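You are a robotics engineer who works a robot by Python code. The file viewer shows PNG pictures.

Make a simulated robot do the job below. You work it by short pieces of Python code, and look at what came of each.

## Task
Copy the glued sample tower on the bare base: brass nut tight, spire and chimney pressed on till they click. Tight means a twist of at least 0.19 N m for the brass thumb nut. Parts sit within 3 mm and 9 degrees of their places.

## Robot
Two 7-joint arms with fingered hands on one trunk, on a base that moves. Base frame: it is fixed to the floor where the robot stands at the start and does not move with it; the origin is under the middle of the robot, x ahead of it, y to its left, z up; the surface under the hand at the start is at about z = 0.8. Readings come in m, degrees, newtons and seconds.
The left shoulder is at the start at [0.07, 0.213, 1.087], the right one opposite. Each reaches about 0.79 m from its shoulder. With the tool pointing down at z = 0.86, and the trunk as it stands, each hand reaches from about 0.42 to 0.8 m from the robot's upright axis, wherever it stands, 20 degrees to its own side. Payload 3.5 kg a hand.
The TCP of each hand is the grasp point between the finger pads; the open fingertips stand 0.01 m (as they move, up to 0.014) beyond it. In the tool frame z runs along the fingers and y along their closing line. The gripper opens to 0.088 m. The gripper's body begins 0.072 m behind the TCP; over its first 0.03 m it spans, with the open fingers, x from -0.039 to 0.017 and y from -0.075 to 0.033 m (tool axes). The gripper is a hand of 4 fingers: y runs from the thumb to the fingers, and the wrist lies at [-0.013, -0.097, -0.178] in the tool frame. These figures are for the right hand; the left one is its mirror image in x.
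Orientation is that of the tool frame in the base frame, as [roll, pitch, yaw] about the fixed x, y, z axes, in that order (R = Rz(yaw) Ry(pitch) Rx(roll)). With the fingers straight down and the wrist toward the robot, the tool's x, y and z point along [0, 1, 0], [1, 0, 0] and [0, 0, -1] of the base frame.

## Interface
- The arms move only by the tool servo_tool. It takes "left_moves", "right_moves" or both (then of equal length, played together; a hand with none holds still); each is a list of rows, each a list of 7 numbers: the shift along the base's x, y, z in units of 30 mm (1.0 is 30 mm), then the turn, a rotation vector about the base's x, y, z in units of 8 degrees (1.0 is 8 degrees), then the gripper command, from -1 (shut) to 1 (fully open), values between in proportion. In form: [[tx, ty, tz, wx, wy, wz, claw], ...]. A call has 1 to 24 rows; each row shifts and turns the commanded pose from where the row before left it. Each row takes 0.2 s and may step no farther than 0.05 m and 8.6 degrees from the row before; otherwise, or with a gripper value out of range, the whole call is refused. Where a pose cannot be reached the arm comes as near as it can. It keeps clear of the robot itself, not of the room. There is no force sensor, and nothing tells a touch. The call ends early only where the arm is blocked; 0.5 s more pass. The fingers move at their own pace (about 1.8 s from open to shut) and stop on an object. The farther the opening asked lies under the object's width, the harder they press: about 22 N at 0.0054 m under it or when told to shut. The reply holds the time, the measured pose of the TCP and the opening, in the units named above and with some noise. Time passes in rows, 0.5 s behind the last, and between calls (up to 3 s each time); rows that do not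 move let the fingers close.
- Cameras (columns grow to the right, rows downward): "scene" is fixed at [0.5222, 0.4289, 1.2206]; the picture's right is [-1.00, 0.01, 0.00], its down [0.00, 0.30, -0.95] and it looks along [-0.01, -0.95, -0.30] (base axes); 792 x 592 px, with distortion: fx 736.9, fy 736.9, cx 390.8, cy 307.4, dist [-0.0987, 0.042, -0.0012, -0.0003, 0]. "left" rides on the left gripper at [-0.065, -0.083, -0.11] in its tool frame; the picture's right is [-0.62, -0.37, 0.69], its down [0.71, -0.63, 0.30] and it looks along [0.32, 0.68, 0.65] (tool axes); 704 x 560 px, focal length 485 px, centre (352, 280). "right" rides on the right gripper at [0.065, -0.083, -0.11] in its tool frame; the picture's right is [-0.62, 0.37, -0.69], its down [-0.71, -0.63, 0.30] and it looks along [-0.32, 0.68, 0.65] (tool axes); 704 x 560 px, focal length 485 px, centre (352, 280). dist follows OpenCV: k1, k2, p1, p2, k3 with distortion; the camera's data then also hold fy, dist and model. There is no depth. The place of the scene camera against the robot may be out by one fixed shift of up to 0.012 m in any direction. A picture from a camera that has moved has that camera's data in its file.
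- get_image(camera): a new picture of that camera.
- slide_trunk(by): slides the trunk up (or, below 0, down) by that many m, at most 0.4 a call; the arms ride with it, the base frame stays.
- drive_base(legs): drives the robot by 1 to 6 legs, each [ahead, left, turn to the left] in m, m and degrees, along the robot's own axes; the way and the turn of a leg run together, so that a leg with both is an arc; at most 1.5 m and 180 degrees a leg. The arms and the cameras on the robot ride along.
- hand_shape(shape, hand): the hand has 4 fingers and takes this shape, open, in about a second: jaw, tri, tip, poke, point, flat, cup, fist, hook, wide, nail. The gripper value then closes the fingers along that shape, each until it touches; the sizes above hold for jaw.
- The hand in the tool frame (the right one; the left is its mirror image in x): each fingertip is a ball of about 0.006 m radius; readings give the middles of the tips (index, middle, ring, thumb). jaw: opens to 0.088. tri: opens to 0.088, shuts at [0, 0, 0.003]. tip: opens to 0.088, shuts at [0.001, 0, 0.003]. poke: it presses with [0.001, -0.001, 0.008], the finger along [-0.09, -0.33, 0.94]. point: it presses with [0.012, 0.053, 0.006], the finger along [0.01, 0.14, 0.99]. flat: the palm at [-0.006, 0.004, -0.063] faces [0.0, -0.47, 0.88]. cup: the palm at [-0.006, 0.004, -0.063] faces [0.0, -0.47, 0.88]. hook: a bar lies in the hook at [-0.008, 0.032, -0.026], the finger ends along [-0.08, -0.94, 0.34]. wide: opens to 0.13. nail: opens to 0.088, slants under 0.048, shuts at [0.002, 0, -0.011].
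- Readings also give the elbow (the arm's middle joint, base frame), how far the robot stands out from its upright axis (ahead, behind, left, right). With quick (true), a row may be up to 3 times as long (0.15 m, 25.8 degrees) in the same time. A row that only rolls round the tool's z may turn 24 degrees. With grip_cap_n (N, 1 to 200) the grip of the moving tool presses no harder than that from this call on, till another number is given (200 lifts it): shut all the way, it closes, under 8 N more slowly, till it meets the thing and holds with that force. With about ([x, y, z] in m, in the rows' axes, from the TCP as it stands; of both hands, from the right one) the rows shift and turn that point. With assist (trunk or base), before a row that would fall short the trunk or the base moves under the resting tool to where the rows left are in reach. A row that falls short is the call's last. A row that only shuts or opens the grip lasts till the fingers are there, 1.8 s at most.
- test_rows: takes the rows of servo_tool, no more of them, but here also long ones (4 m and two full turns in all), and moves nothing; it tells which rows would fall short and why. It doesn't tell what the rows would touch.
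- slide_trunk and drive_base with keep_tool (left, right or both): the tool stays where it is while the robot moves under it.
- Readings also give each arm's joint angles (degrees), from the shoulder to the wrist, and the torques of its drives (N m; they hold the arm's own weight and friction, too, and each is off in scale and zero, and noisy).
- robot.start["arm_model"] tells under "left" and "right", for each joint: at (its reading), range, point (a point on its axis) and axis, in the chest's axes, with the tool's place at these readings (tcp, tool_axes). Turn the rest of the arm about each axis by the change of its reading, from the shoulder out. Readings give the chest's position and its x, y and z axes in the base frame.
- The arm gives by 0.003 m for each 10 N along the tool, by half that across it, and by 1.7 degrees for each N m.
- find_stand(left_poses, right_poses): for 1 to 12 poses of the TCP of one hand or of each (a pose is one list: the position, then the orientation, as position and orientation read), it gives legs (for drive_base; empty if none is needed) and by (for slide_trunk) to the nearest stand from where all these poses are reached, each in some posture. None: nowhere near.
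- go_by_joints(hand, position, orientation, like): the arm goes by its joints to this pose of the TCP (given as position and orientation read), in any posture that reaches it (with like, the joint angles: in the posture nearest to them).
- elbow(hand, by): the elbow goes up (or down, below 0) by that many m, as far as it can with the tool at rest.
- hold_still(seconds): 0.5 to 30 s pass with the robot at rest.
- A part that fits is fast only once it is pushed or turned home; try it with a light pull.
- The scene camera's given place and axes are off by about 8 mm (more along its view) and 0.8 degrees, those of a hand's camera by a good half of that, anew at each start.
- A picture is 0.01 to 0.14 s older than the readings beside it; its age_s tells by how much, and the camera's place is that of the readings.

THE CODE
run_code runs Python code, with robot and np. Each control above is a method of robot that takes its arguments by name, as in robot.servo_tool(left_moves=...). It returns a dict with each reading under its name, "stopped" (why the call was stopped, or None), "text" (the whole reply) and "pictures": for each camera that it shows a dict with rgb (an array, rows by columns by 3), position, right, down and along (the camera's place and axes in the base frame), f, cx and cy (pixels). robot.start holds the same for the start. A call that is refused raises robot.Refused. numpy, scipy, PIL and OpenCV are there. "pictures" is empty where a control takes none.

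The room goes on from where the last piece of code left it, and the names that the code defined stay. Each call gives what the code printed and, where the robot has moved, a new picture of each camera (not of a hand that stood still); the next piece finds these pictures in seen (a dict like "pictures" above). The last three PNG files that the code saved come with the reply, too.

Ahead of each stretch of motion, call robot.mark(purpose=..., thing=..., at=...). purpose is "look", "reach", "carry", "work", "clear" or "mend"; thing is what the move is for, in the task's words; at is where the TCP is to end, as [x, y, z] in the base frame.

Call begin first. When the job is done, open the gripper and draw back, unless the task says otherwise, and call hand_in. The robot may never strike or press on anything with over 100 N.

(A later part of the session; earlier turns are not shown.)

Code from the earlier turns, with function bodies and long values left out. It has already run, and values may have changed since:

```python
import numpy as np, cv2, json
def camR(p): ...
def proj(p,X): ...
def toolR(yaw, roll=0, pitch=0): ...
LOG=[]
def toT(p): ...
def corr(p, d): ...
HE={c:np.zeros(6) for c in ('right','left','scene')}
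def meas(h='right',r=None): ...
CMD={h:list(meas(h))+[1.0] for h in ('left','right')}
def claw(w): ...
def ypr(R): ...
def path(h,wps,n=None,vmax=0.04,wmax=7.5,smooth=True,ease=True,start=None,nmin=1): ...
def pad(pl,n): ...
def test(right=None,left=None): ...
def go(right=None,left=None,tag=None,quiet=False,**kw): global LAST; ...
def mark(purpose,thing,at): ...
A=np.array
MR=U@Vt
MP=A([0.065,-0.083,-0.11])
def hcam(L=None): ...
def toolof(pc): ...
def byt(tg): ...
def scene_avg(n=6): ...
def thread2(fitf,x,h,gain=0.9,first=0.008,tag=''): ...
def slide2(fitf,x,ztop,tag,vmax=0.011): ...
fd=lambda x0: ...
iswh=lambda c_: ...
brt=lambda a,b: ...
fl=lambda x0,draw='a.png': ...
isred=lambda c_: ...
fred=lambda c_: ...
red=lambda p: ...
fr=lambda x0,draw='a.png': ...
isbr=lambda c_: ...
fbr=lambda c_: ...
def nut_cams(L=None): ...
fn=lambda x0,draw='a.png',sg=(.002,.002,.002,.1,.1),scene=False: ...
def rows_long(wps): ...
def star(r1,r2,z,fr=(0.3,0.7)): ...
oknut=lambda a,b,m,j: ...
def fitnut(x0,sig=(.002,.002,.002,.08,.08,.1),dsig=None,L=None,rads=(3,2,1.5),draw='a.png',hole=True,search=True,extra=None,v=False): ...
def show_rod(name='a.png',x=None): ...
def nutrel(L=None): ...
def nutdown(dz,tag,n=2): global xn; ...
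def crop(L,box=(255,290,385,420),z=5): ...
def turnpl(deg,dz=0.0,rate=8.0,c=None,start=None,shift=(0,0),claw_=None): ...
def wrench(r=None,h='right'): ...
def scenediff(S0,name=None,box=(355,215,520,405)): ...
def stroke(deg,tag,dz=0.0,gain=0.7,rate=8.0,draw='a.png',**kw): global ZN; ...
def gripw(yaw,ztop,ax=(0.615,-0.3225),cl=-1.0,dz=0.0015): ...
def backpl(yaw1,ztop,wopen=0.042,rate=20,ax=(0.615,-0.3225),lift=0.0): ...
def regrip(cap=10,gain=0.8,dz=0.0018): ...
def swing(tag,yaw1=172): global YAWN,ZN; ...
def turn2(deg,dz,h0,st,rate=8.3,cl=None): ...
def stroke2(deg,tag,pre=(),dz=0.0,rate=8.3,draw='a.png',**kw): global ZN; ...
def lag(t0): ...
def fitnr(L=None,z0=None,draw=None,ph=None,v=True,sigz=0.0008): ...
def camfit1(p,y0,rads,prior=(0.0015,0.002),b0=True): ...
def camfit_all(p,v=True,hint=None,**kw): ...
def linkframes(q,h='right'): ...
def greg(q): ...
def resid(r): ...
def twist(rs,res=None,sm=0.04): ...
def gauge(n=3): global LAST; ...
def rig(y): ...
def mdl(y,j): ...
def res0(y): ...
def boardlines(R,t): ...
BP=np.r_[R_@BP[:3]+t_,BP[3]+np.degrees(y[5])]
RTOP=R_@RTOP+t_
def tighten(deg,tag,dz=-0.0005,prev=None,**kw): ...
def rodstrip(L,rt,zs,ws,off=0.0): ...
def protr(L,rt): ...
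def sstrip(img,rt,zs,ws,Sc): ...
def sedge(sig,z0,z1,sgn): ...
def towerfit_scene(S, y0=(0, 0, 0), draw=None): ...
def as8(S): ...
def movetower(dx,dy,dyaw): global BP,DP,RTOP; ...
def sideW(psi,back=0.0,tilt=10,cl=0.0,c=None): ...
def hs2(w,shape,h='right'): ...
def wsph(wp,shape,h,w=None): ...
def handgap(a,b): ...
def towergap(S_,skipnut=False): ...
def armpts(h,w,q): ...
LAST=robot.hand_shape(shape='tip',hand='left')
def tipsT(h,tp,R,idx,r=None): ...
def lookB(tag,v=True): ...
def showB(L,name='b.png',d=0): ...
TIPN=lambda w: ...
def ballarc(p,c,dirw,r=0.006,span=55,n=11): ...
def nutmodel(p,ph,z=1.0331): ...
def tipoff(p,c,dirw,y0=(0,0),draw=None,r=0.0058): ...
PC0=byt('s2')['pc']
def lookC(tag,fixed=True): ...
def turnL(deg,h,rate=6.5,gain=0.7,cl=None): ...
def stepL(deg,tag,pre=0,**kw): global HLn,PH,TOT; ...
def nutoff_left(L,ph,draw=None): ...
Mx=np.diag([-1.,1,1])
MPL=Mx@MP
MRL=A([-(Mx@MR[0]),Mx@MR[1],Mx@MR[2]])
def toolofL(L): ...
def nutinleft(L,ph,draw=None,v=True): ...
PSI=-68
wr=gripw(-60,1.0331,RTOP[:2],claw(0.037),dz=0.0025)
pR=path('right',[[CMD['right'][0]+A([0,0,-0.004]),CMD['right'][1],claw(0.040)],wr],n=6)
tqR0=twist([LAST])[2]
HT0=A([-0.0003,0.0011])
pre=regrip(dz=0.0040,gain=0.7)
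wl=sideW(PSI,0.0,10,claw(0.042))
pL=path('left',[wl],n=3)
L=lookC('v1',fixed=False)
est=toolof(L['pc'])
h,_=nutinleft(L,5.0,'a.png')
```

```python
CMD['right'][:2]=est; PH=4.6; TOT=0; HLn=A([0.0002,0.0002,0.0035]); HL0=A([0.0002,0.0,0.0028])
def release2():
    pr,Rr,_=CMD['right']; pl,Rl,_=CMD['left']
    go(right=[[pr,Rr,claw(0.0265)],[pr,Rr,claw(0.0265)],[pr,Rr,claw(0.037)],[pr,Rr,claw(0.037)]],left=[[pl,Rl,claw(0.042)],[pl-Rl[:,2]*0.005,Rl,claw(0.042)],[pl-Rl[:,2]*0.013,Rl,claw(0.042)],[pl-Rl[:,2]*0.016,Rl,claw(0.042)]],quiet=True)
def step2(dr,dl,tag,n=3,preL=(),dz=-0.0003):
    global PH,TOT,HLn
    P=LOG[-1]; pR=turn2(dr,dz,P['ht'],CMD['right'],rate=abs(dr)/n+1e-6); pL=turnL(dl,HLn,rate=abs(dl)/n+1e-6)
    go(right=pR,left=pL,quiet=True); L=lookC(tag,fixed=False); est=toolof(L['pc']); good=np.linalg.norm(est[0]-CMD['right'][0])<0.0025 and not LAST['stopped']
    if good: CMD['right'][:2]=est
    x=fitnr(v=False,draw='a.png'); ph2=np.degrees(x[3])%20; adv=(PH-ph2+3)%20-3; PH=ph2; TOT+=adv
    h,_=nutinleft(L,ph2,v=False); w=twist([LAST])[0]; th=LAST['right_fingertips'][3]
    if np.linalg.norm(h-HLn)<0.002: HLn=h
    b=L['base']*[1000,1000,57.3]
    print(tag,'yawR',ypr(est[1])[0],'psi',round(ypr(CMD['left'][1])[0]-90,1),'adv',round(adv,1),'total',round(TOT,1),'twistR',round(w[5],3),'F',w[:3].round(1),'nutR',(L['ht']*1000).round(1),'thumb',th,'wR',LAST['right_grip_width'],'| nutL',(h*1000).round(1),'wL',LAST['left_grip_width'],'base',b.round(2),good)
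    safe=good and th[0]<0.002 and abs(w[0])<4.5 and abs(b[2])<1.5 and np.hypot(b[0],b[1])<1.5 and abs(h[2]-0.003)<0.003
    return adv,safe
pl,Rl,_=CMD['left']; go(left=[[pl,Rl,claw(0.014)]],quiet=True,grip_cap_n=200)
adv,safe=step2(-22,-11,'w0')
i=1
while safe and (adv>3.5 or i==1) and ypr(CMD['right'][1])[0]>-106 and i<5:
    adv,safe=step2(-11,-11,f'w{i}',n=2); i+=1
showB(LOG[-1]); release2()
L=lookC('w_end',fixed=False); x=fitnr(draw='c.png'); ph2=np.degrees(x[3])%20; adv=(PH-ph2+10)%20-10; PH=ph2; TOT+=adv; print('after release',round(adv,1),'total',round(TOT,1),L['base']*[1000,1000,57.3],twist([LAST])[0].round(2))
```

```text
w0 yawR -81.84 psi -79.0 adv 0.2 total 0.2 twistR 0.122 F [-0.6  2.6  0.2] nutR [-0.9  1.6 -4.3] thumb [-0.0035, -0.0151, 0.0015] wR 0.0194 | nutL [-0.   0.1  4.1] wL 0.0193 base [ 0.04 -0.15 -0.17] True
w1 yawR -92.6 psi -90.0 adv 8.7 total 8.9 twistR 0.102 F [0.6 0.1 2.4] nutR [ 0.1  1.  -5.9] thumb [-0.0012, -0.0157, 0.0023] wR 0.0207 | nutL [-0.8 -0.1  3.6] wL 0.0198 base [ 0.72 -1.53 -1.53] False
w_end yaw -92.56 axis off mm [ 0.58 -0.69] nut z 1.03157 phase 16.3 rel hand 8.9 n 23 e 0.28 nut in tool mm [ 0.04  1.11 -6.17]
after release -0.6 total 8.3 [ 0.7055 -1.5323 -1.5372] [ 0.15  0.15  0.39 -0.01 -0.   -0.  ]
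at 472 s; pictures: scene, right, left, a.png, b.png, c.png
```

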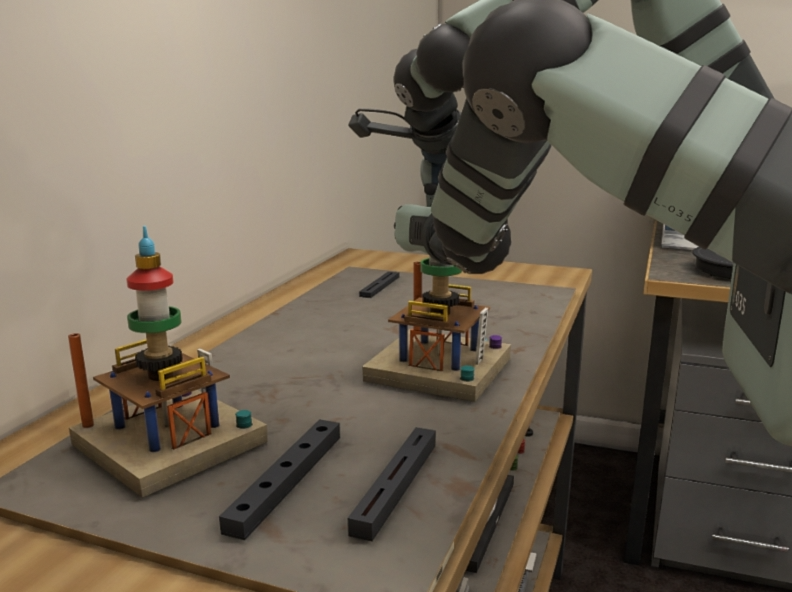

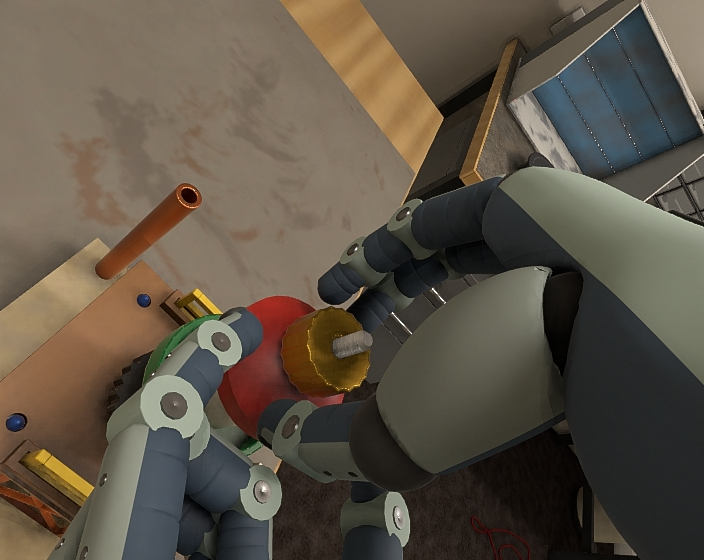

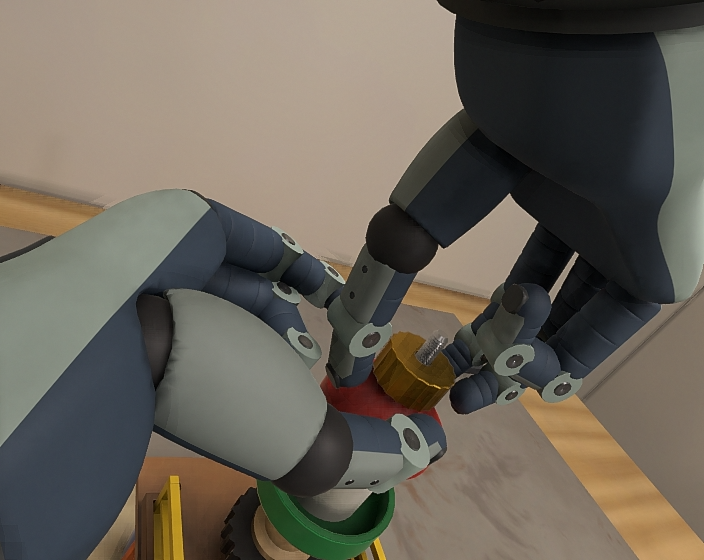

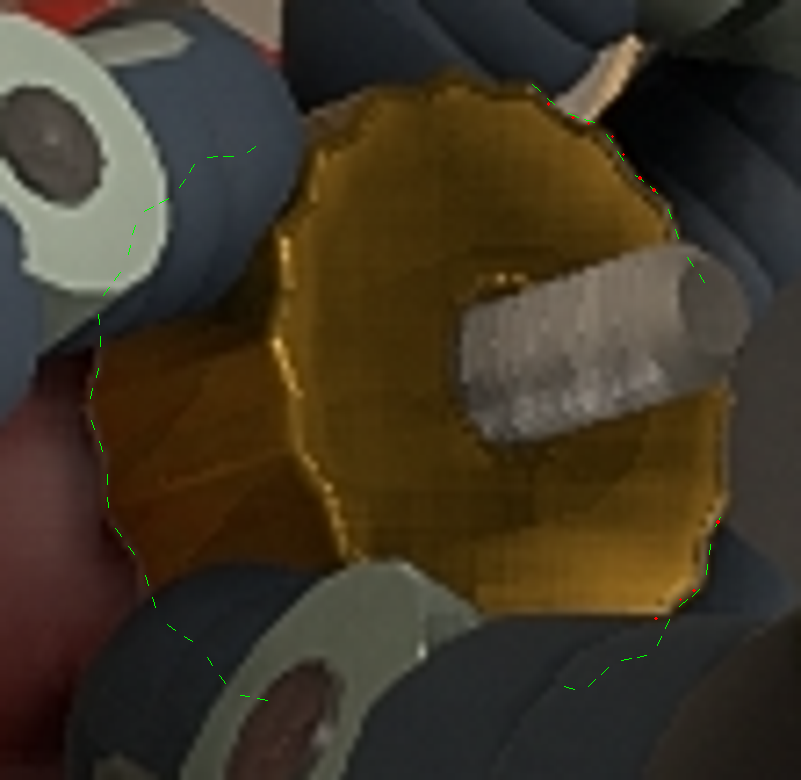

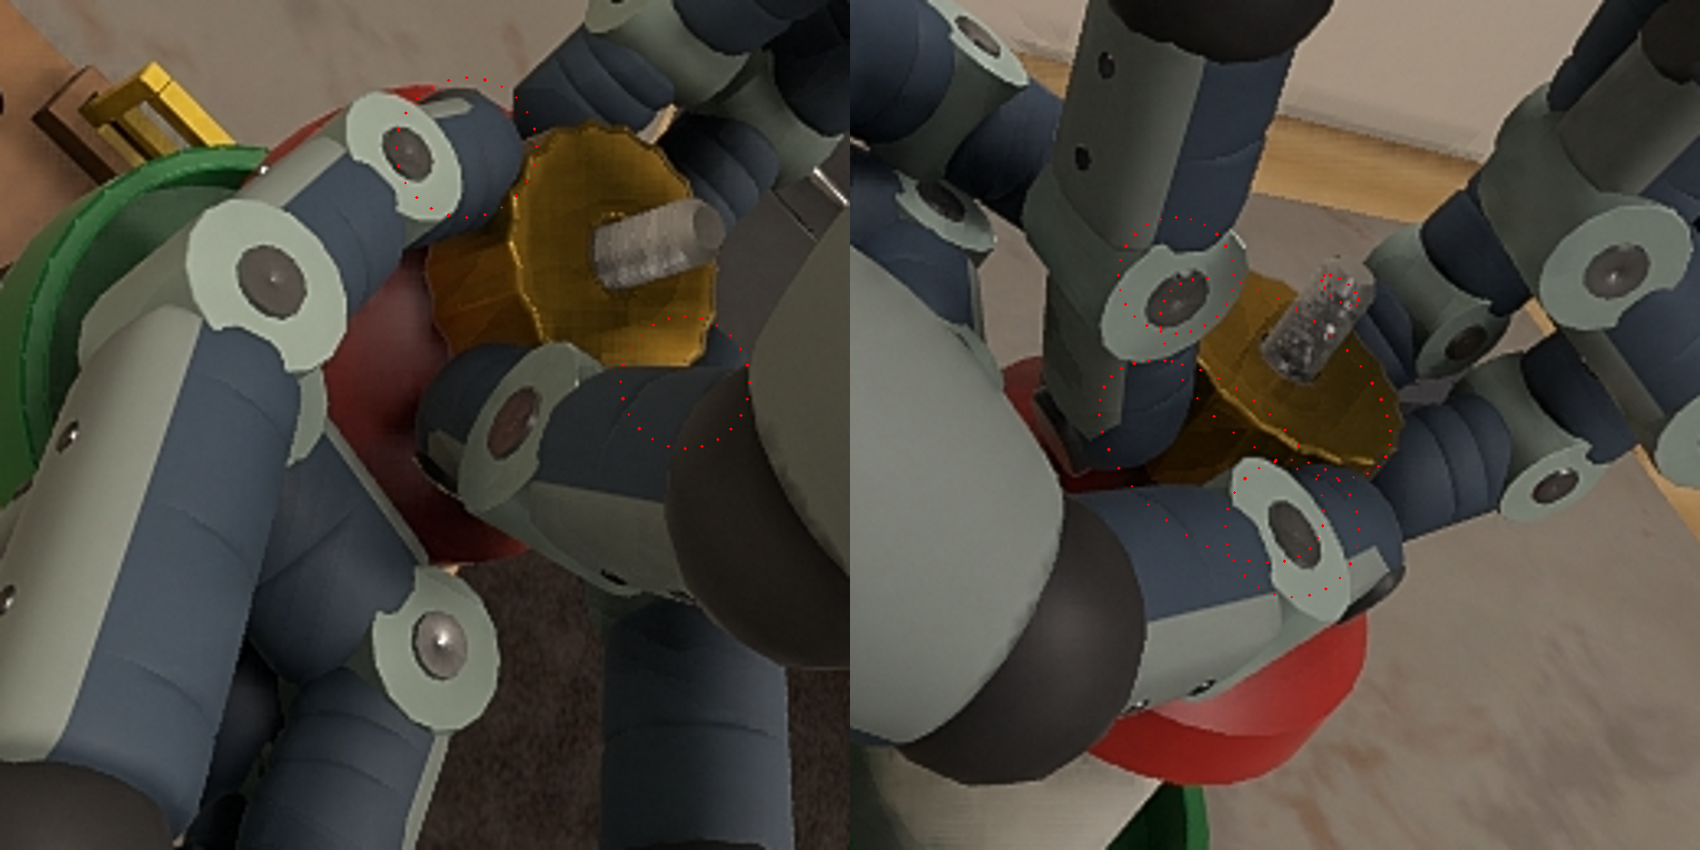

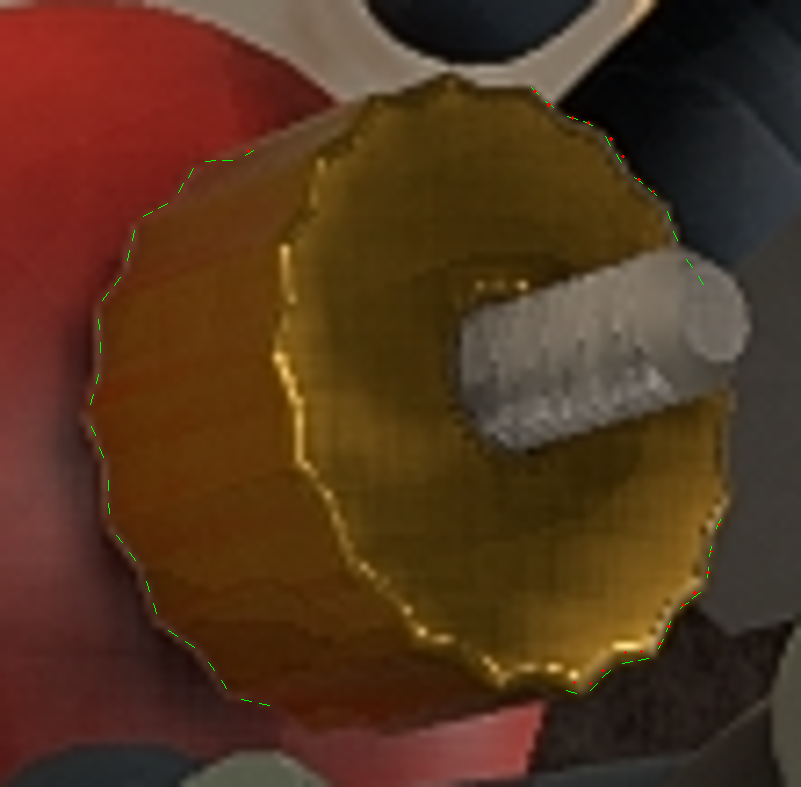

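```python
import time
Lw=lookC('x0',fixed=False)
print('base now',Lw['base']*[1000,1000,57.3])
b=Lw['base']
movetower(b[0],b[1],np.degrees(b[2]))
S0=scene_avg(8); BASE0=towerfit_scene(as8(S0)); print('BASE0',BASE0*[1000,1000,57.3], BP, RTOP)
NC=A([RTOP[0],RTOP[1],1.027])
Lw=lookC('x1',fixed=False)
p=hcam(Lw); yy,n,_=camfit_all(p,v=True)
est=toolof(Lw['pc']); print(est[0],ypr(est[1]),CMD['right'][0],ypr(CMD['right'][1]))
x=fitnr(draw='a.png')
h,phl=nutinleft(Lw,np.degrees(x[3])%20,draw='b.png')
from PIL import Image
Image.fromarray(Lw['p']['scene']['rgb']).save('c.png')
```

```text
base now [ 0.7195 -1.54   -1.5216]
BASE0 [-0.395   1.6904 -0.022 ] [ 0.6141 -0.3273  0.8341 -3.9688] [ 0.6141 -0.3273  1.0442]
  camfit n 102 score [82, 82, 82, 82, 81, 82] d mm [ 0.19 -0.72 -0.61] deg [ 0.12 -0.09  0.01]
[ 0.6144 -0.3253  1.0281] [-92.82   0.16  -0.05] [ 0.6133 -0.3243  1.0285] [-92.84   0.36  -0.14]
x1 yaw -92.82 axis off mm [-0.29 -0.06] nut z 1.0333 phase 15.9 rel hand 8.7 n 24 e 0.26 nut in tool mm [-0.55  2.04 -5.24]
nut centre in left tool mm [-0.44  0.58 19.86] raw [ 0.57  1.93 21.97] phase 15.3 px [413.4 370.3]
at 472 s; pictures: a.png, b.png, c.png
```

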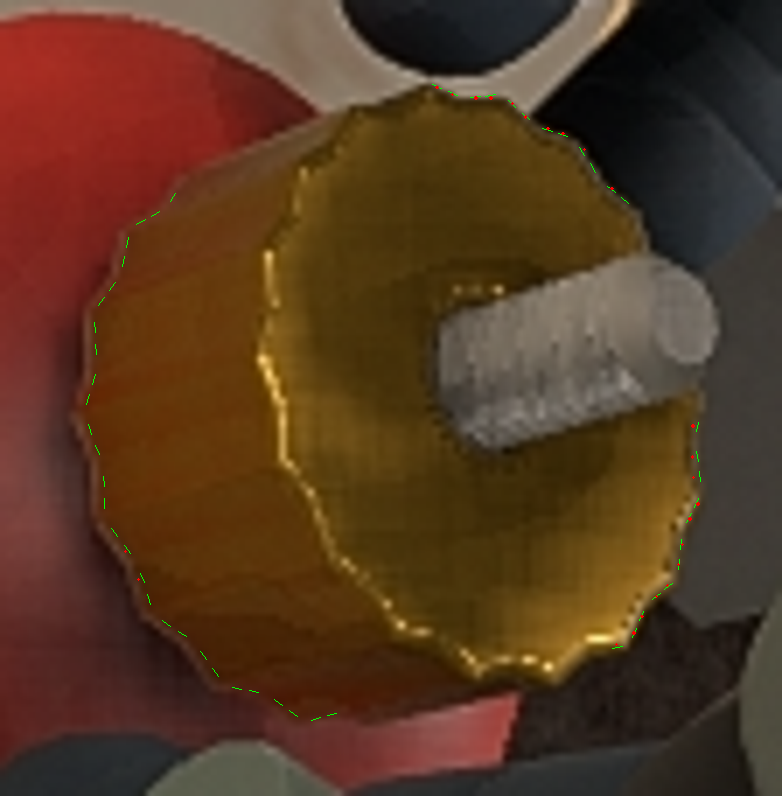

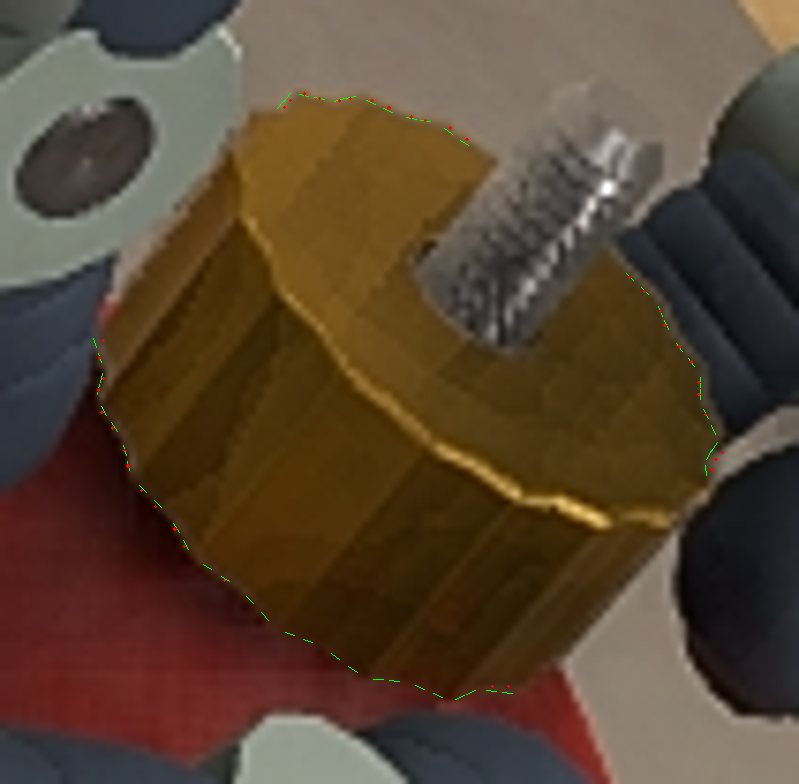

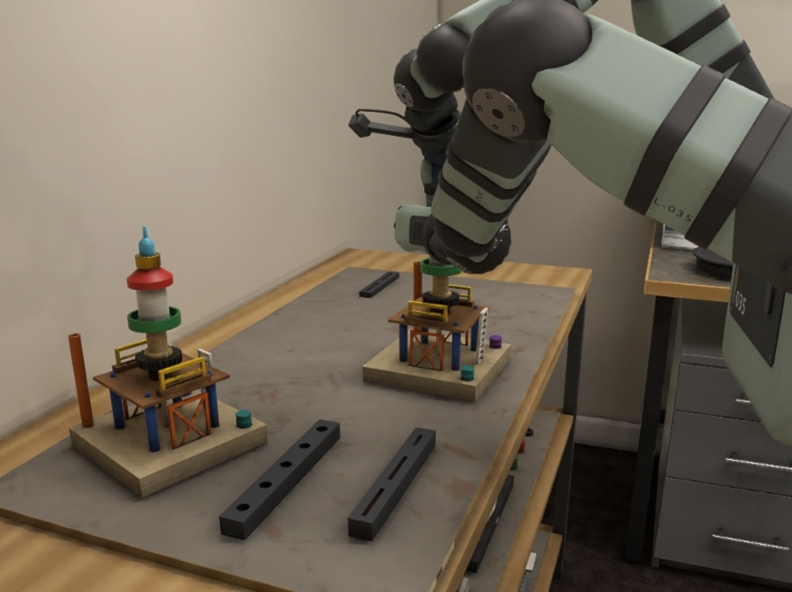

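```python
print(HL0, CMD['left'][0], ypr(CMD['left'][1]), CMD['left'][2], CMD['right'][2])
for L in LOG[-9:]:
    r=L['r']
    print(L['tag'], r.get('time'), 'R',A(r['right_position']) if 'right_position' in r else [k for k in r.keys()])
    break
for L in LOG[-9:]:
    r=L['r']
    print(L['tag'], r['right_grip_width'], r['left_grip_width'], A(r['right_fingertips']).round(4).tolist(), A(r['left_fingertips']).round(4).tolist(), L.get('ht'))
```

```text
[0.0002 0.     0.0028] [ 0.6139 -0.3083  1.0302] [ -0. -80.  -0.] -0.0454545454545453 -0.15909090909090906
u0 None R [ 0.4569 -0.5227  1.0618]
u0 0.0441 0.0189 [[0.0063, 0.0279, 0.0029], [-0.0067, 0.0276, 0.0031], [-0.0211, -0.0058, -0.0459], [-0.0003, -0.0291, 0.0023]] [[0.0, 0.0145, 0.0034], [0.0078, -0.0017, -0.0493], [0.021, -0.0033, -0.055], [-0.0009, -0.0167, 0.0025]] [-0.0015  0.0007  0.0272]
u0_open 0.0441 0.0399 [[0.0063, 0.0279, 0.0029], [-0.0067, 0.0276, 0.0031], [-0.0211, -0.0058, -0.0459], [-0.0003, -0.0291, 0.0023]] [[0.0003, 0.026, 0.0022], [0.0062, -0.0028, -0.0409], [0.021, -0.0048, -0.0481], [-0.0006, -0.0271, 0.0025]] [-0.0014  0.0009  0.0272]
v0 0.0387 0.0431 [[0.0067, 0.0251, 0.0027], [-0.007, 0.0248, 0.0029], [-0.0213, -0.0065, -0.0471], [-0.0004, -0.0268, 0.002]] [[-0.0005, 0.0275, 0.0028], [0.0067, -0.0034, -0.0402], [0.0208, -0.0048, -0.0472], [-0.001, -0.0275, 0.0023]] [-0.0003  0.0011  0.    ]
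v1 0.021 0.0422 [[0.0064, 0.015, 0.003], [-0.008, 0.0145, 0.0022], [-0.021, -0.0036, -0.0552], [0.0002, -0.0158, 0.0019]] [[0.0002, 0.0271, 0.0036], [0.0067, -0.0034, -0.0402], [0.0208, -0.0048, -0.0472], [-0.001, -0.0275, 0.0023]] [-0.0003  0.0017 -0.0041]
w0 0.0194 0.0193 [[0.0079, 0.0156, 0.0031], [-0.007, 0.0156, 0.0024], [-0.021, -0.0036, -0.0552], [-0.0035, -0.0151, 0.0015]] [[-0.0012, 0.0155, 0.0021], [0.0066, -0.0021, -0.0492], [0.021, -0.0044, -0.0549], [0.0002, -0.0166, 0.0022]] [-0.0009  0.0016 -0.0043]
w1 0.0207 0.0198 [[0.0079, 0.0156, 0.0031], [-0.007, 0.0156, 0.0024], [-0.021, -0.0036, -0.0552], [-0.0012, -0.0157, 0.0023]] [[-0.0021, 0.0153, 0.0031], [0.0066, -0.0021, -0.0492], [0.021, -0.0044, -0.0549], [-0.0007, -0.0163, 0.0021]] [ 0.0001  0.001  -0.0059]
w_end 0.037 0.042 [[0.0081, 0.0233, 0.0025], [-0.007, 0.025, 0.0031], [-0.0209, -0.0064, -0.0471], [0.0007, -0.0252, 0.0017]] [[-0.0002, 0.027, 0.0033], [0.008, -0.003, -0.0398], [0.0211, -0.0058, -0.0472], [0.0006, -0.0285, 0.0028]] [ 0.      0.0011 -0.0062]
x0 0.037 0.042 [[0.0081, 0.0233, 0.0025], [-0.007, 0.025, 0.0031], [-0.0209, -0.0064, -0.0471], [0.0007, -0.0252, 0.0017]] [[-0.0002, 0.027, 0.0033], [0.008, -0.003, -0.0398], [0.0211, -0.0058, -0.0472], [0.0006, -0.0285, 0.0028]] None
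x1 0.037 0.042 [[0.0081, 0.0233, 0.0025], [-0.007, 0.025, 0.0031], [-0.0209, -0.0064, -0.0471], [0.0007, -0.0252, 0.0017]] [[-0.0002, 0.027, 0.0033], [0.008, -0.003, -0.0398], [0.0211, -0.0058, -0.0472], [0.0006, -0.0285, 0.0028]] [-0.0006  0.002  -0.0052]
at 472 s; pictures: none, as the robot has not moved
```

```python
CMD['right'][:2]=est
tl,Rl=toolofL(Lw); print('left est',tl,ypr(Rl),'cmd',CMD['left'][0])
AX=(RTOP[0]-0.0002,RTOP[1]-0.0001)
wR=gripw(-60,1.0332,AX,claw(0.037),0.0042)
# left: rotate about the nut as seen by the left camera
hL=A([-0.0003,0.0006,0.0195])
pl0,Rl0,_=CMD['left']; cL=pl0+Rl0@hL; print('nut centre in left cmd frame',cL)
RL=toolR(-68+90,-80); wL=[cL-RL@A([HL0[0],HL0[1],0.019]),RL,claw(0.042)]
pR=path('right',[wR],n=6); pL=path('left',[wL],n=6)
for a,b in zip(pR,pL):
    sa=wsph(a,'tri','right'); sb=wsph(b,'tip','left')
    print(a[0].round(4),ypr(a[1])[0],b[0].round(4),ypr(b[1])[0],'hands',handgap(sa,sb),'towerR',towergap(sa),'towerL',towergap(sb))
test(right=pR,left=pL)
```

```text
left est [ 0.6122 -0.3057  1.0316] [  0.11 -79.77   0.11] cmd [ 0.6139 -0.3083  1.0302]
nut centre in left cmd frame [ 0.6145 -0.3276  1.0271]
[ 0.6144 -0.3254  1.0282] -89.54 [ 0.6133 -0.3085  1.0302] 2.2 hands (np.float64(8.5), 41, 19) towerR (np.float64(4.4), 12) towerL (np.float64(12.0), 36)
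[ 0.6142 -0.3256  1.0283] -82.97 [ 0.612  -0.3089  1.0303] 6.6 hands (np.float64(8.6), 41, 19) towerR (np.float64(4.6), 12) towerL (np.float64(11.7), 36)
[ 0.614  -0.3258  1.0285] -76.41 [ 0.6107 -0.3093  1.0304] 11.0 hands (np.float64(8.8), 41, 19) towerR (np.float64(4.8), 12) towerL (np.float64(11.5), 36)
[ 0.6138 -0.326   1.0287] -69.85 [ 0.6094 -0.3097  1.0305] 15.4 hands (np.float64(9.2), 41, 20) towerR (np.float64(5.0), 12) towerL (np.float64(11.4), 36)
[ 0.6137 -0.3262  1.0289] -63.28 [ 0.6082 -0.3101  1.0306] 19.8 hands (np.float64(9.4), 41, 20) towerR (np.float64(5.1), 12) towerL (np.float64(11.4), 36)
[ 0.6136 -0.3263  1.029 ] -60.0 [ 0.6075 -0.3103  1.0306] 22.0 hands (np.float64(9.6), 41, 20) towerR (np.float64(5.2), 12) towerL (np.float64(11.4), 36)
every row is in reach
left fingertips at the last pose, as now bent (base frame): [[0.483, -0.508, 1.031], [0.453, -0.465, 1.03], [0.449, -0.456, 1.019], [0.428, -0.508, 1.031]]
right fingertips at the last pose, as now bent (base frame): [[0.467, -0.546, 1.027], [0.452, -0.548, 1.027], [0.434, -0.521, 1.077], [0.452, -0.499, 1.028]]
at 472 s; pictures: scene
```

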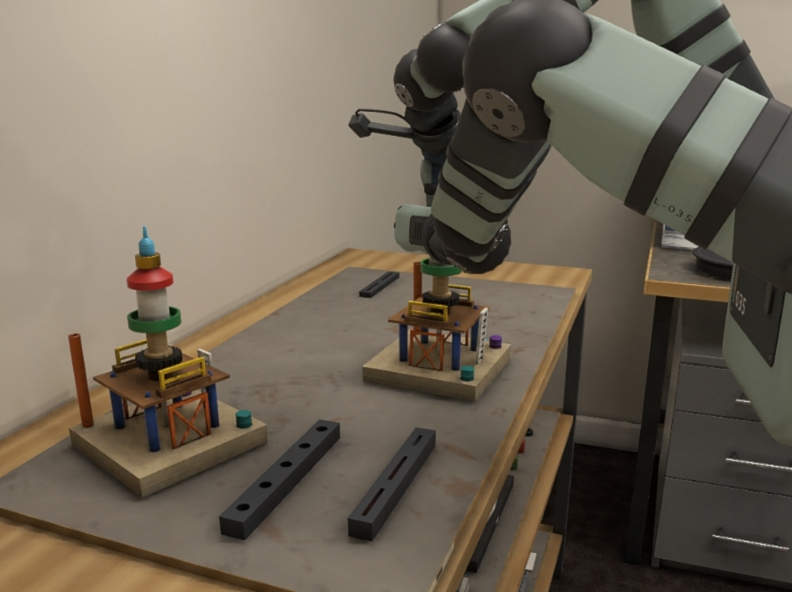

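```python
mark('reach','brass thumb nut',wR[0])
go(right=pR,left=pL,quiet=True)
time.sleep(0.5)
L=lookC('y0',fixed=False); est=toolof(L['pc']); print('R est-cmd',((est[0]-CMD['right'][0])*1000).round(2),ypr(est[1]),'base',(L['base']*[1000,1000,57.3]).round(2))
if np.linalg.norm(est[0]-CMD['right'][0])<0.0025: CMD['right'][:2]=est
x=fitnr(draw='a.png'); PH=np.degrees(x[3])%20
h,phl=nutinleft(L,PH,draw='b.png')
print(twist([LAST])[0].round(3))
```

```text
R est-cmd [-0.44  0.25  0.49] [-60.15   0.32   0.1 ] base [0.01 0.05 0.02]
y0 yaw -60.15 axis off mm [-0.05  0.06] nut z 1.03326 phase 15.0 rel hand 15.1 n 24 e 0.15 nut in tool mm [ 0.19  1.46 -3.76]
nut centre in left tool mm [ 0.1   0.11 19.96] raw [ 0.3   0.37 20.37] phase 14.7 px [413.2 372.5]
[-0.243 -0.346 -0.415 -0.003  0.002  0.042]
at 474 s; pictures: scene, right, left, a.png, b.png
```

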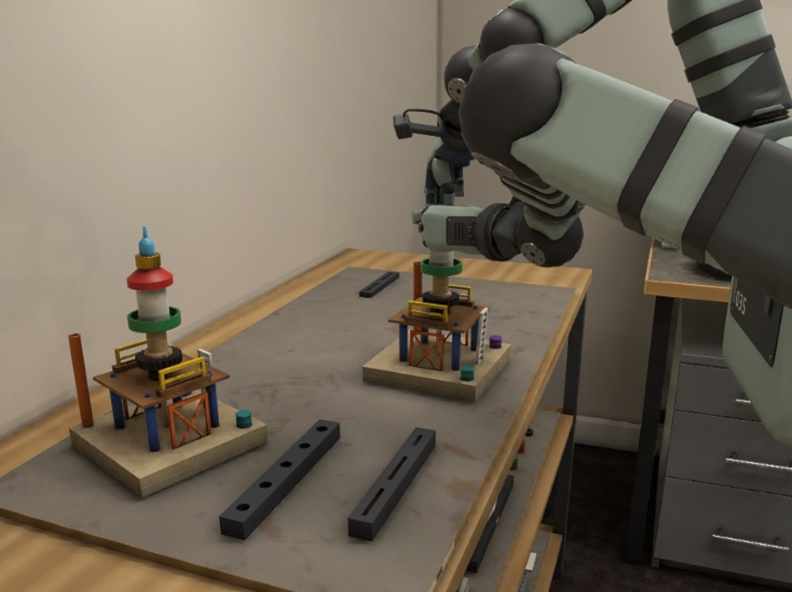

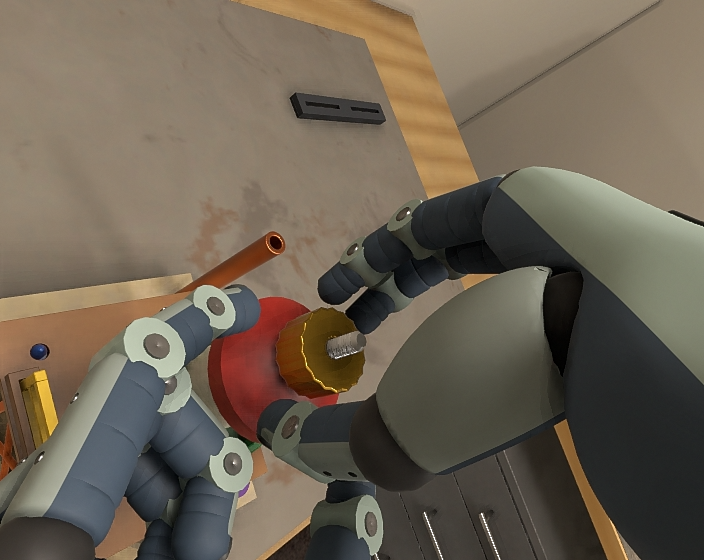

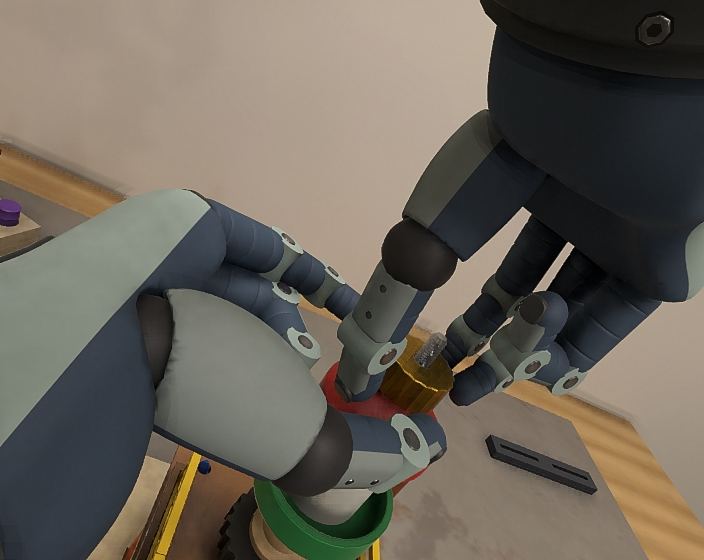

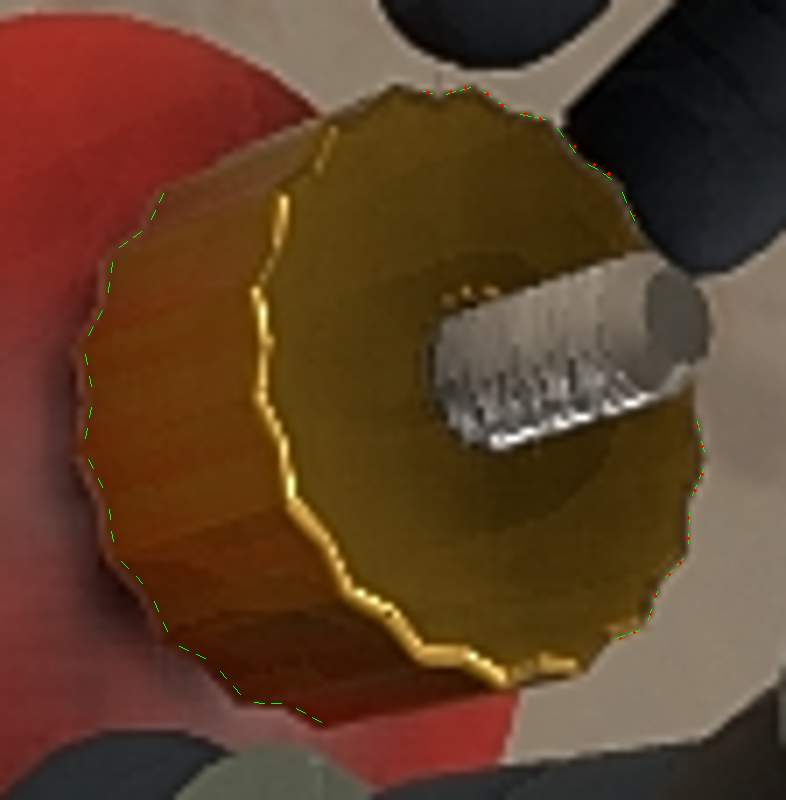

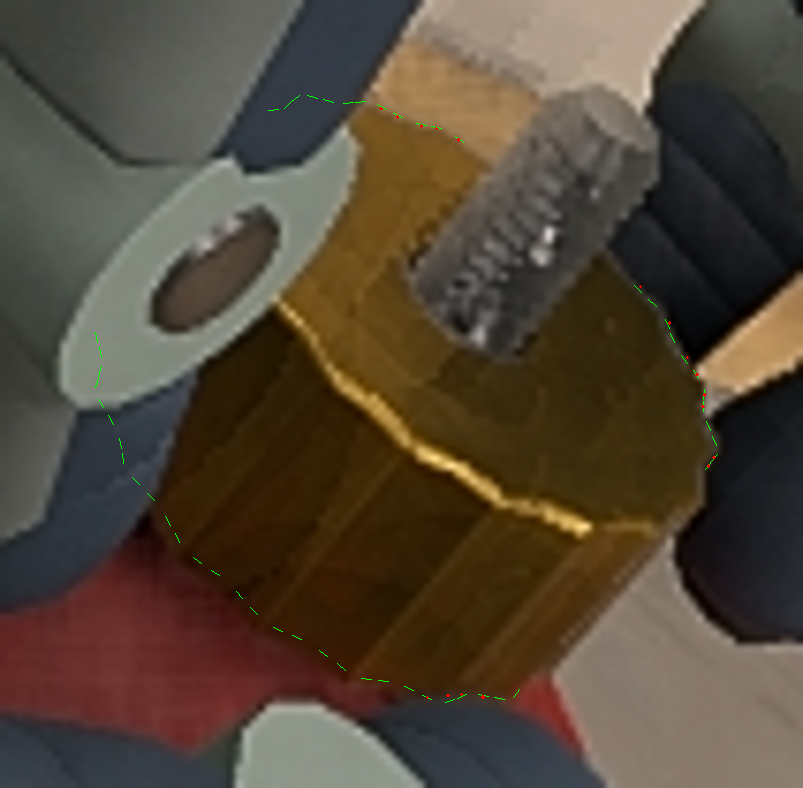

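```python
p,R,_=CMD['right']; d=R[:2,:2]@(L['ht'][:2]-HT0)*0.8
pr=A([p[0]+d[0],p[1]+d[1],p[2]-0.0003]); Rr=toolR(ypr(R)[0])
pl,Rl,_=CMD['left']; hl=A([0.0001,0.0002,0.0200]); pin=pl+Rl@(hl-HL0)
cR=claw(0.0135); cLf=claw(0.014)
pR=[[pr,Rr,claw(0.030)]]+[[pr,Rr,cR]]*8
pL=[[pl,Rl,claw(0.042)]]*2+[[pl+(pin-pl)*s,Rl,claw(0.040)] for s in (0.25,0.7,1.0)]+[[pin,Rl,claw(0.032)]]+[[pin,Rl,cLf]]*3
for a,b,w in zip(pR,pL,[0.034,0.026,0.021,0.021,0.021,0.021,0.021,0.021,0.021]):
    sa=wsph(a,'tri','right',w); sb=wsph(b,'tip','left',max(0.02,(b[2]+1)*0.044))
    print(handgap(sa,sb),end=' ')
mark('reach','brass thumb nut',pin)
go(right=pR,left=pL,quiet=True)
L=lookC('y1',fixed=False); est=toolof(L['pc']); print('\nR est-cmd',((est[0]-CMD['right'][0])*1000).round(2),ypr(est[1]),'base',(L['base']*[1000,1000,57.3]).round(2))
if np.linalg.norm(est[0]-CMD['right'][0])<0.0025: CMD['right'][:2]=est
x=fitnr(draw='a.png'); print(np.degrees(x[3])%20)
h,phl=nutinleft(L,PH,draw='b.png')
print(twist([LAST])[0].round(3),LAST['right_grip_width'],LAST['left_grip_width'],LAST['right_fingertips'],LAST['left_fingertips'])
```

```text
(np.float64(10.7), 41, 20) (np.float64(12.0), 37, 36) (np.float64(11.7), 36, 36) (np.float64(6.7), 38, 20) (np.float64(2.1), 37, 20) (np.float64(2.1), 37, 20) (np.float64(2.1), 0, 0) (np.float64(2.1), 0, 0) (np.float64(2.1), 0, 0) 
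R est-cmd [-0.59 -0.12 -0.41] [-60.23  -0.29  -0.31] base [-0.    0.04  0.02]
y1 yaw -60.23 axis off mm [-0.16  0.12] nut z 1.03316 phase 15.6 rel hand 15.8 n 15 e 0.17 nut in tool mm [ 0.27  1.28 -4.38]
15.550253292182271
nut centre in left tool mm [0.01 0.12 2.15] raw [0.22 0.39 2.53] phase 14.9 px [379.2 362.5]
[-0.176  0.348 -0.265 -0.001 -0.002 -0.024] 0.0194 0.0209 [[0.0072, 0.0146, 0.0029], [-0.0068, 0.0142, 0.003], [-0.0209, -0.0043, -0.055], [-0.0003, -0.0175, 0.0024]] [[-0.0009, 0.0146, 0.0027], [0.0063, -0.004, -0.0478], [0.0209, -0.0053, -0.0537], [-0.0004, -0.0153, 0.0026]]
at 478 s; pictures: scene, right, left, a.png, b.png
```

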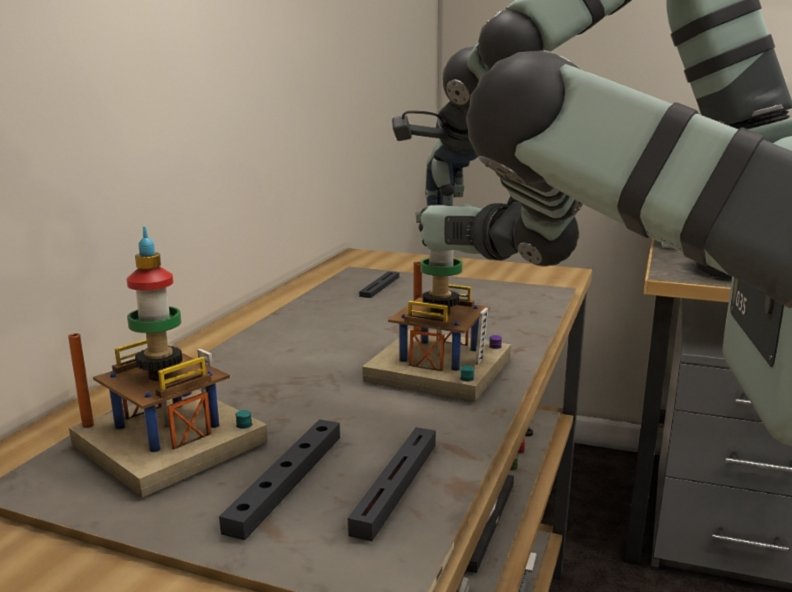

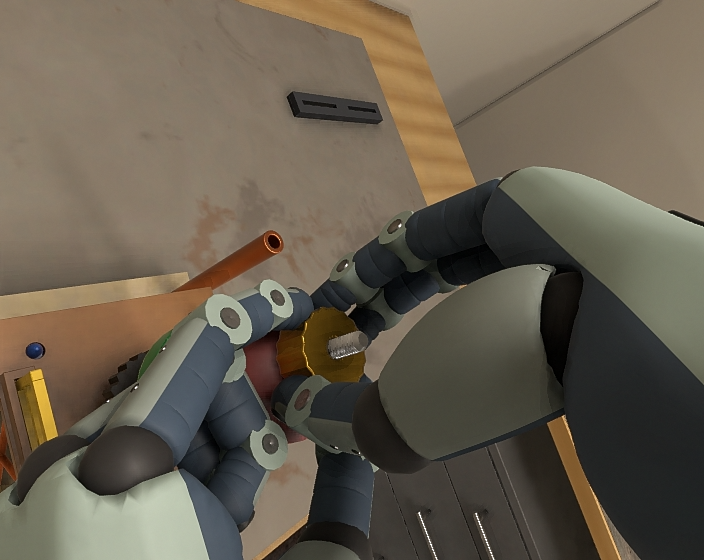

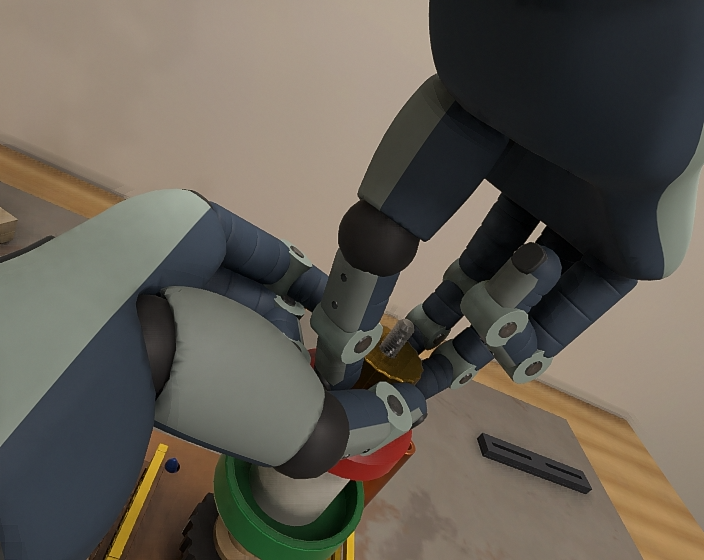

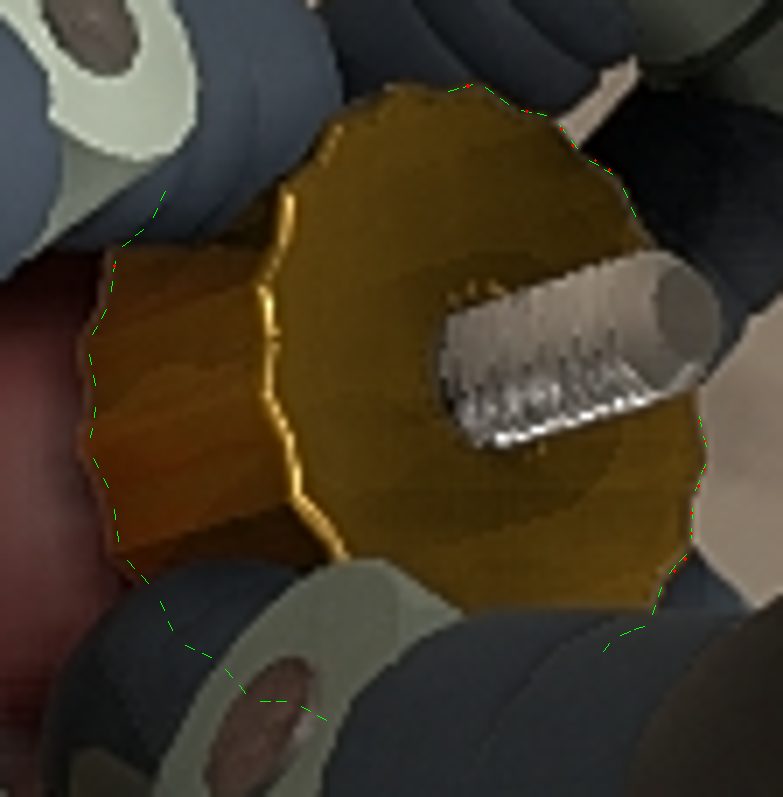

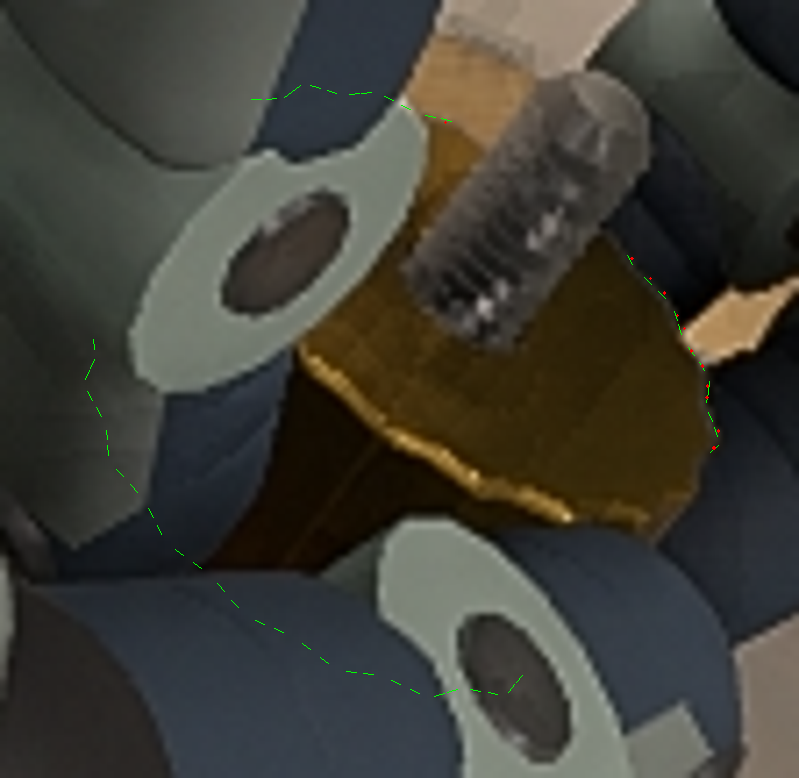

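```python
HLn=h.copy(); PH=15.2; TOT=0
pR=turn2(-42,-0.0006,L['ht'],CMD['right'],rate=6); pL=turnL(-33,HLn,rate=33/7+1e-6)
print(len(pR),len(pL))
test(right=pR,left=pL)
for a,b in zip(pR,pL):
    sa=wsph(a,'tri','right',0.021); sb=wsph(b,'tip','left',0.02)
    print(handgap(sa,sb),end=' ')
print(LAST['left_joint angles'],LAST['right_joint angles'])
```

```text
8 8
every row is in reach
left fingertips at the last pose, as now bent (base frame): [[0.469, -0.533, 1.029], [0.481, -0.48, 1.03], [0.483, -0.472, 1.017], [0.444, -0.516, 1.028]]
right fingertips at the last pose, as now bent (base frame): [[0.455, -0.54, 1.026], [0.444, -0.532, 1.026], [0.442, -0.509, 1.084], [0.466, -0.51, 1.027]]
(np.float64(1.9), 37, 20) (np.float64(2.0), 37, 20) (np.float64(2.1), 37, 19) (np.float64(2.2), 37, 19) (np.float64(2.1), 37, 19) (np.float64(2.1), 37, 19) (np.float64(2.1), 37, 19) (np.float64(2.1), 37, 19) [112.7, -16.3, 72.7, 95.1, 30.3, 57.6, 51.7] [163.8, 7.6, 17.8, 116.5, 58.9, -28.1, 45.0]
at 478 s; pictures: scene
```

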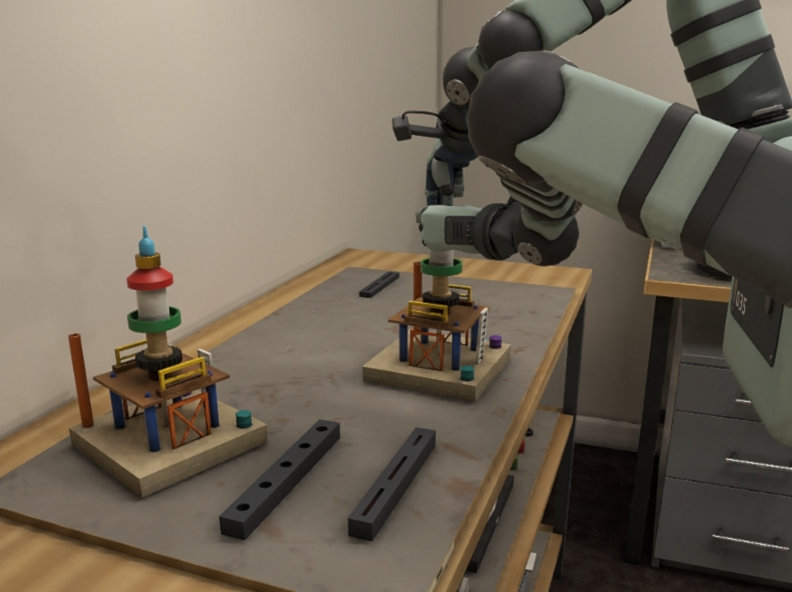

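```python
BSUM=np.zeros(3)
def step3(dr,dl,tag,n=3,dz=-0.0003):
    global PH,TOT,HLn,BSUM,NC
    P=LOG[-1]; pR=turn2(dr,dz,P['ht'],CMD['right'],rate=abs(dr)/n+1e-6); pL=turnL(dl,HLn,rate=abs(dl)/n+1e-6)
    go(right=pR,left=pL,quiet=True); L=lookC(tag,fixed=True); b=L['base'].copy()
    if np.hypot(b[0],b[1])>0.0003 or abs(b[2])>0.004: movetower(b[0],b[1],np.degrees(b[2])); BSUM+=b*[1000,1000,57.3]; NC=A([RTOP[0],RTOP[1],1.027])
    p=hcam(L); yy,nn,_=camfit_all(p,v=False); L['pc']=corr(p,yy[:6])
    est=toolof(L['pc']); good=np.linalg.norm(est[0]-CMD['right'][0])<0.0025 and not LAST['stopped']
    if good: CMD['right'][:2]=est
    x=fitnr(v=False,draw='a.png'); ph2=np.degrees(x[3])%20; adv=(PH-ph2+3)%20-3; PH=ph2; TOT+=adv
    h,_=nutinleft(L,ph2,v=False); w=twist([LAST])[0]; th=LAST['right_fingertips'][3]
    if np.linalg.norm(h-HLn)<0.002: HLn=h
    print(tag,'yawR',ypr(est[1]),'psi',round(ypr(CMD['left'][1])[0]-90,1),'adv',round(adv,1),'total',round(TOT,1),'twistR',round(w[5],3),'F',w[:3].round(1),'nutR',(L['ht']*1000).round(1),'axis',((x[:2]-RTOP[:2])*1000).round(1),'thumb',th,'wR',LAST['right_grip_width'],'| nutL',(h*1000).round(1),'wL',LAST['left_grip_width'],'base',BSUM.round(2),good)
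    safe=good and th[0]<0.002 and abs(w[0])<4.5 and abs(BSUM[2])<3 and np.hypot(BSUM[0],BSUM[1])<3 and abs(h[2]-0.003)<0.003
    return adv,safe
mark('work','brass thumb nut',CMD['right'][0])
try:
    adv,safe=step3(-22,-14,'z0')
    if safe:
        adv,safe=step3(-10,-10,'z1',n=2)
        if safe and adv>3: adv,safe=step3(-9,-9,'z2',n=2)
finally:
    mark('clear','brass thumb nut',CMD['left'][0]-CMD['left'][1][:,2]*0.016)
    release2()
time.sleep(0.5)
L=lookC('z_end',fixed=True); b=L['base']; print('base after release',(b*[1000,1000,57.3]).round(2))
if np.hypot(b[0],b[1])>0.0002 or abs(b[2])>0.003: movetower(b[0],b[1],np.degrees(b[2])); BSUM+=b*[1000,1000,57.3]
p=hcam(L); yy,nn,_=camfit_all(p); L['pc']=corr(p,yy[:6]); x=fitnr(draw='a.png'); print('BSUM',BSUM.round(2))
```

```text
z0 yawR [-82.22  -0.37  -0.2 ] psi -82.0 adv 2.1 total 2.1 twistR 0.166 F [-0.5  1.4 -0.6] nutR [-1.1  0.6 -5.2] axis [-0.   0.2] thumb [-0.0052, -0.0169, 0.0011] wR 0.019 | nutL [0.7 0.1 1.5] wL 0.0193 base [-0.27  0.46 -0.4 ] True
z1 yawR [-91.95  -0.32  -0.25] psi -92.0 adv 8.3 total 10.4 twistR 0.224 F [4.7 3.8 0.9] nutR [ 1.1 -0.1 -4.9] axis [-0.2  0.3] thumb [-0.0013, -0.0169, 0.0011] wR 0.0188 | nutL [1.  0.1 1.1] wL 0.0193 base [ 0.48  2.51 -3.42] True
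base after release [-0.   -0.01 -0.04]
  camfit n 84 score [69, 33, 70, 70, 69, 31] d mm [-0.99 -0.96 -0.49] deg [ 0.07 -0.    0.05]
z_end yaw -92.22 axis off mm [-0.64  0.17] nut z 1.03329 phase 5.9 rel hand 18.1 n 25 e 0.23 nut in tool mm [-0.32 -1.16 -4.85]
BSUM [ 0.48  2.51 -3.42]
at 483 s; pictures: scene, right, left, a.png
```

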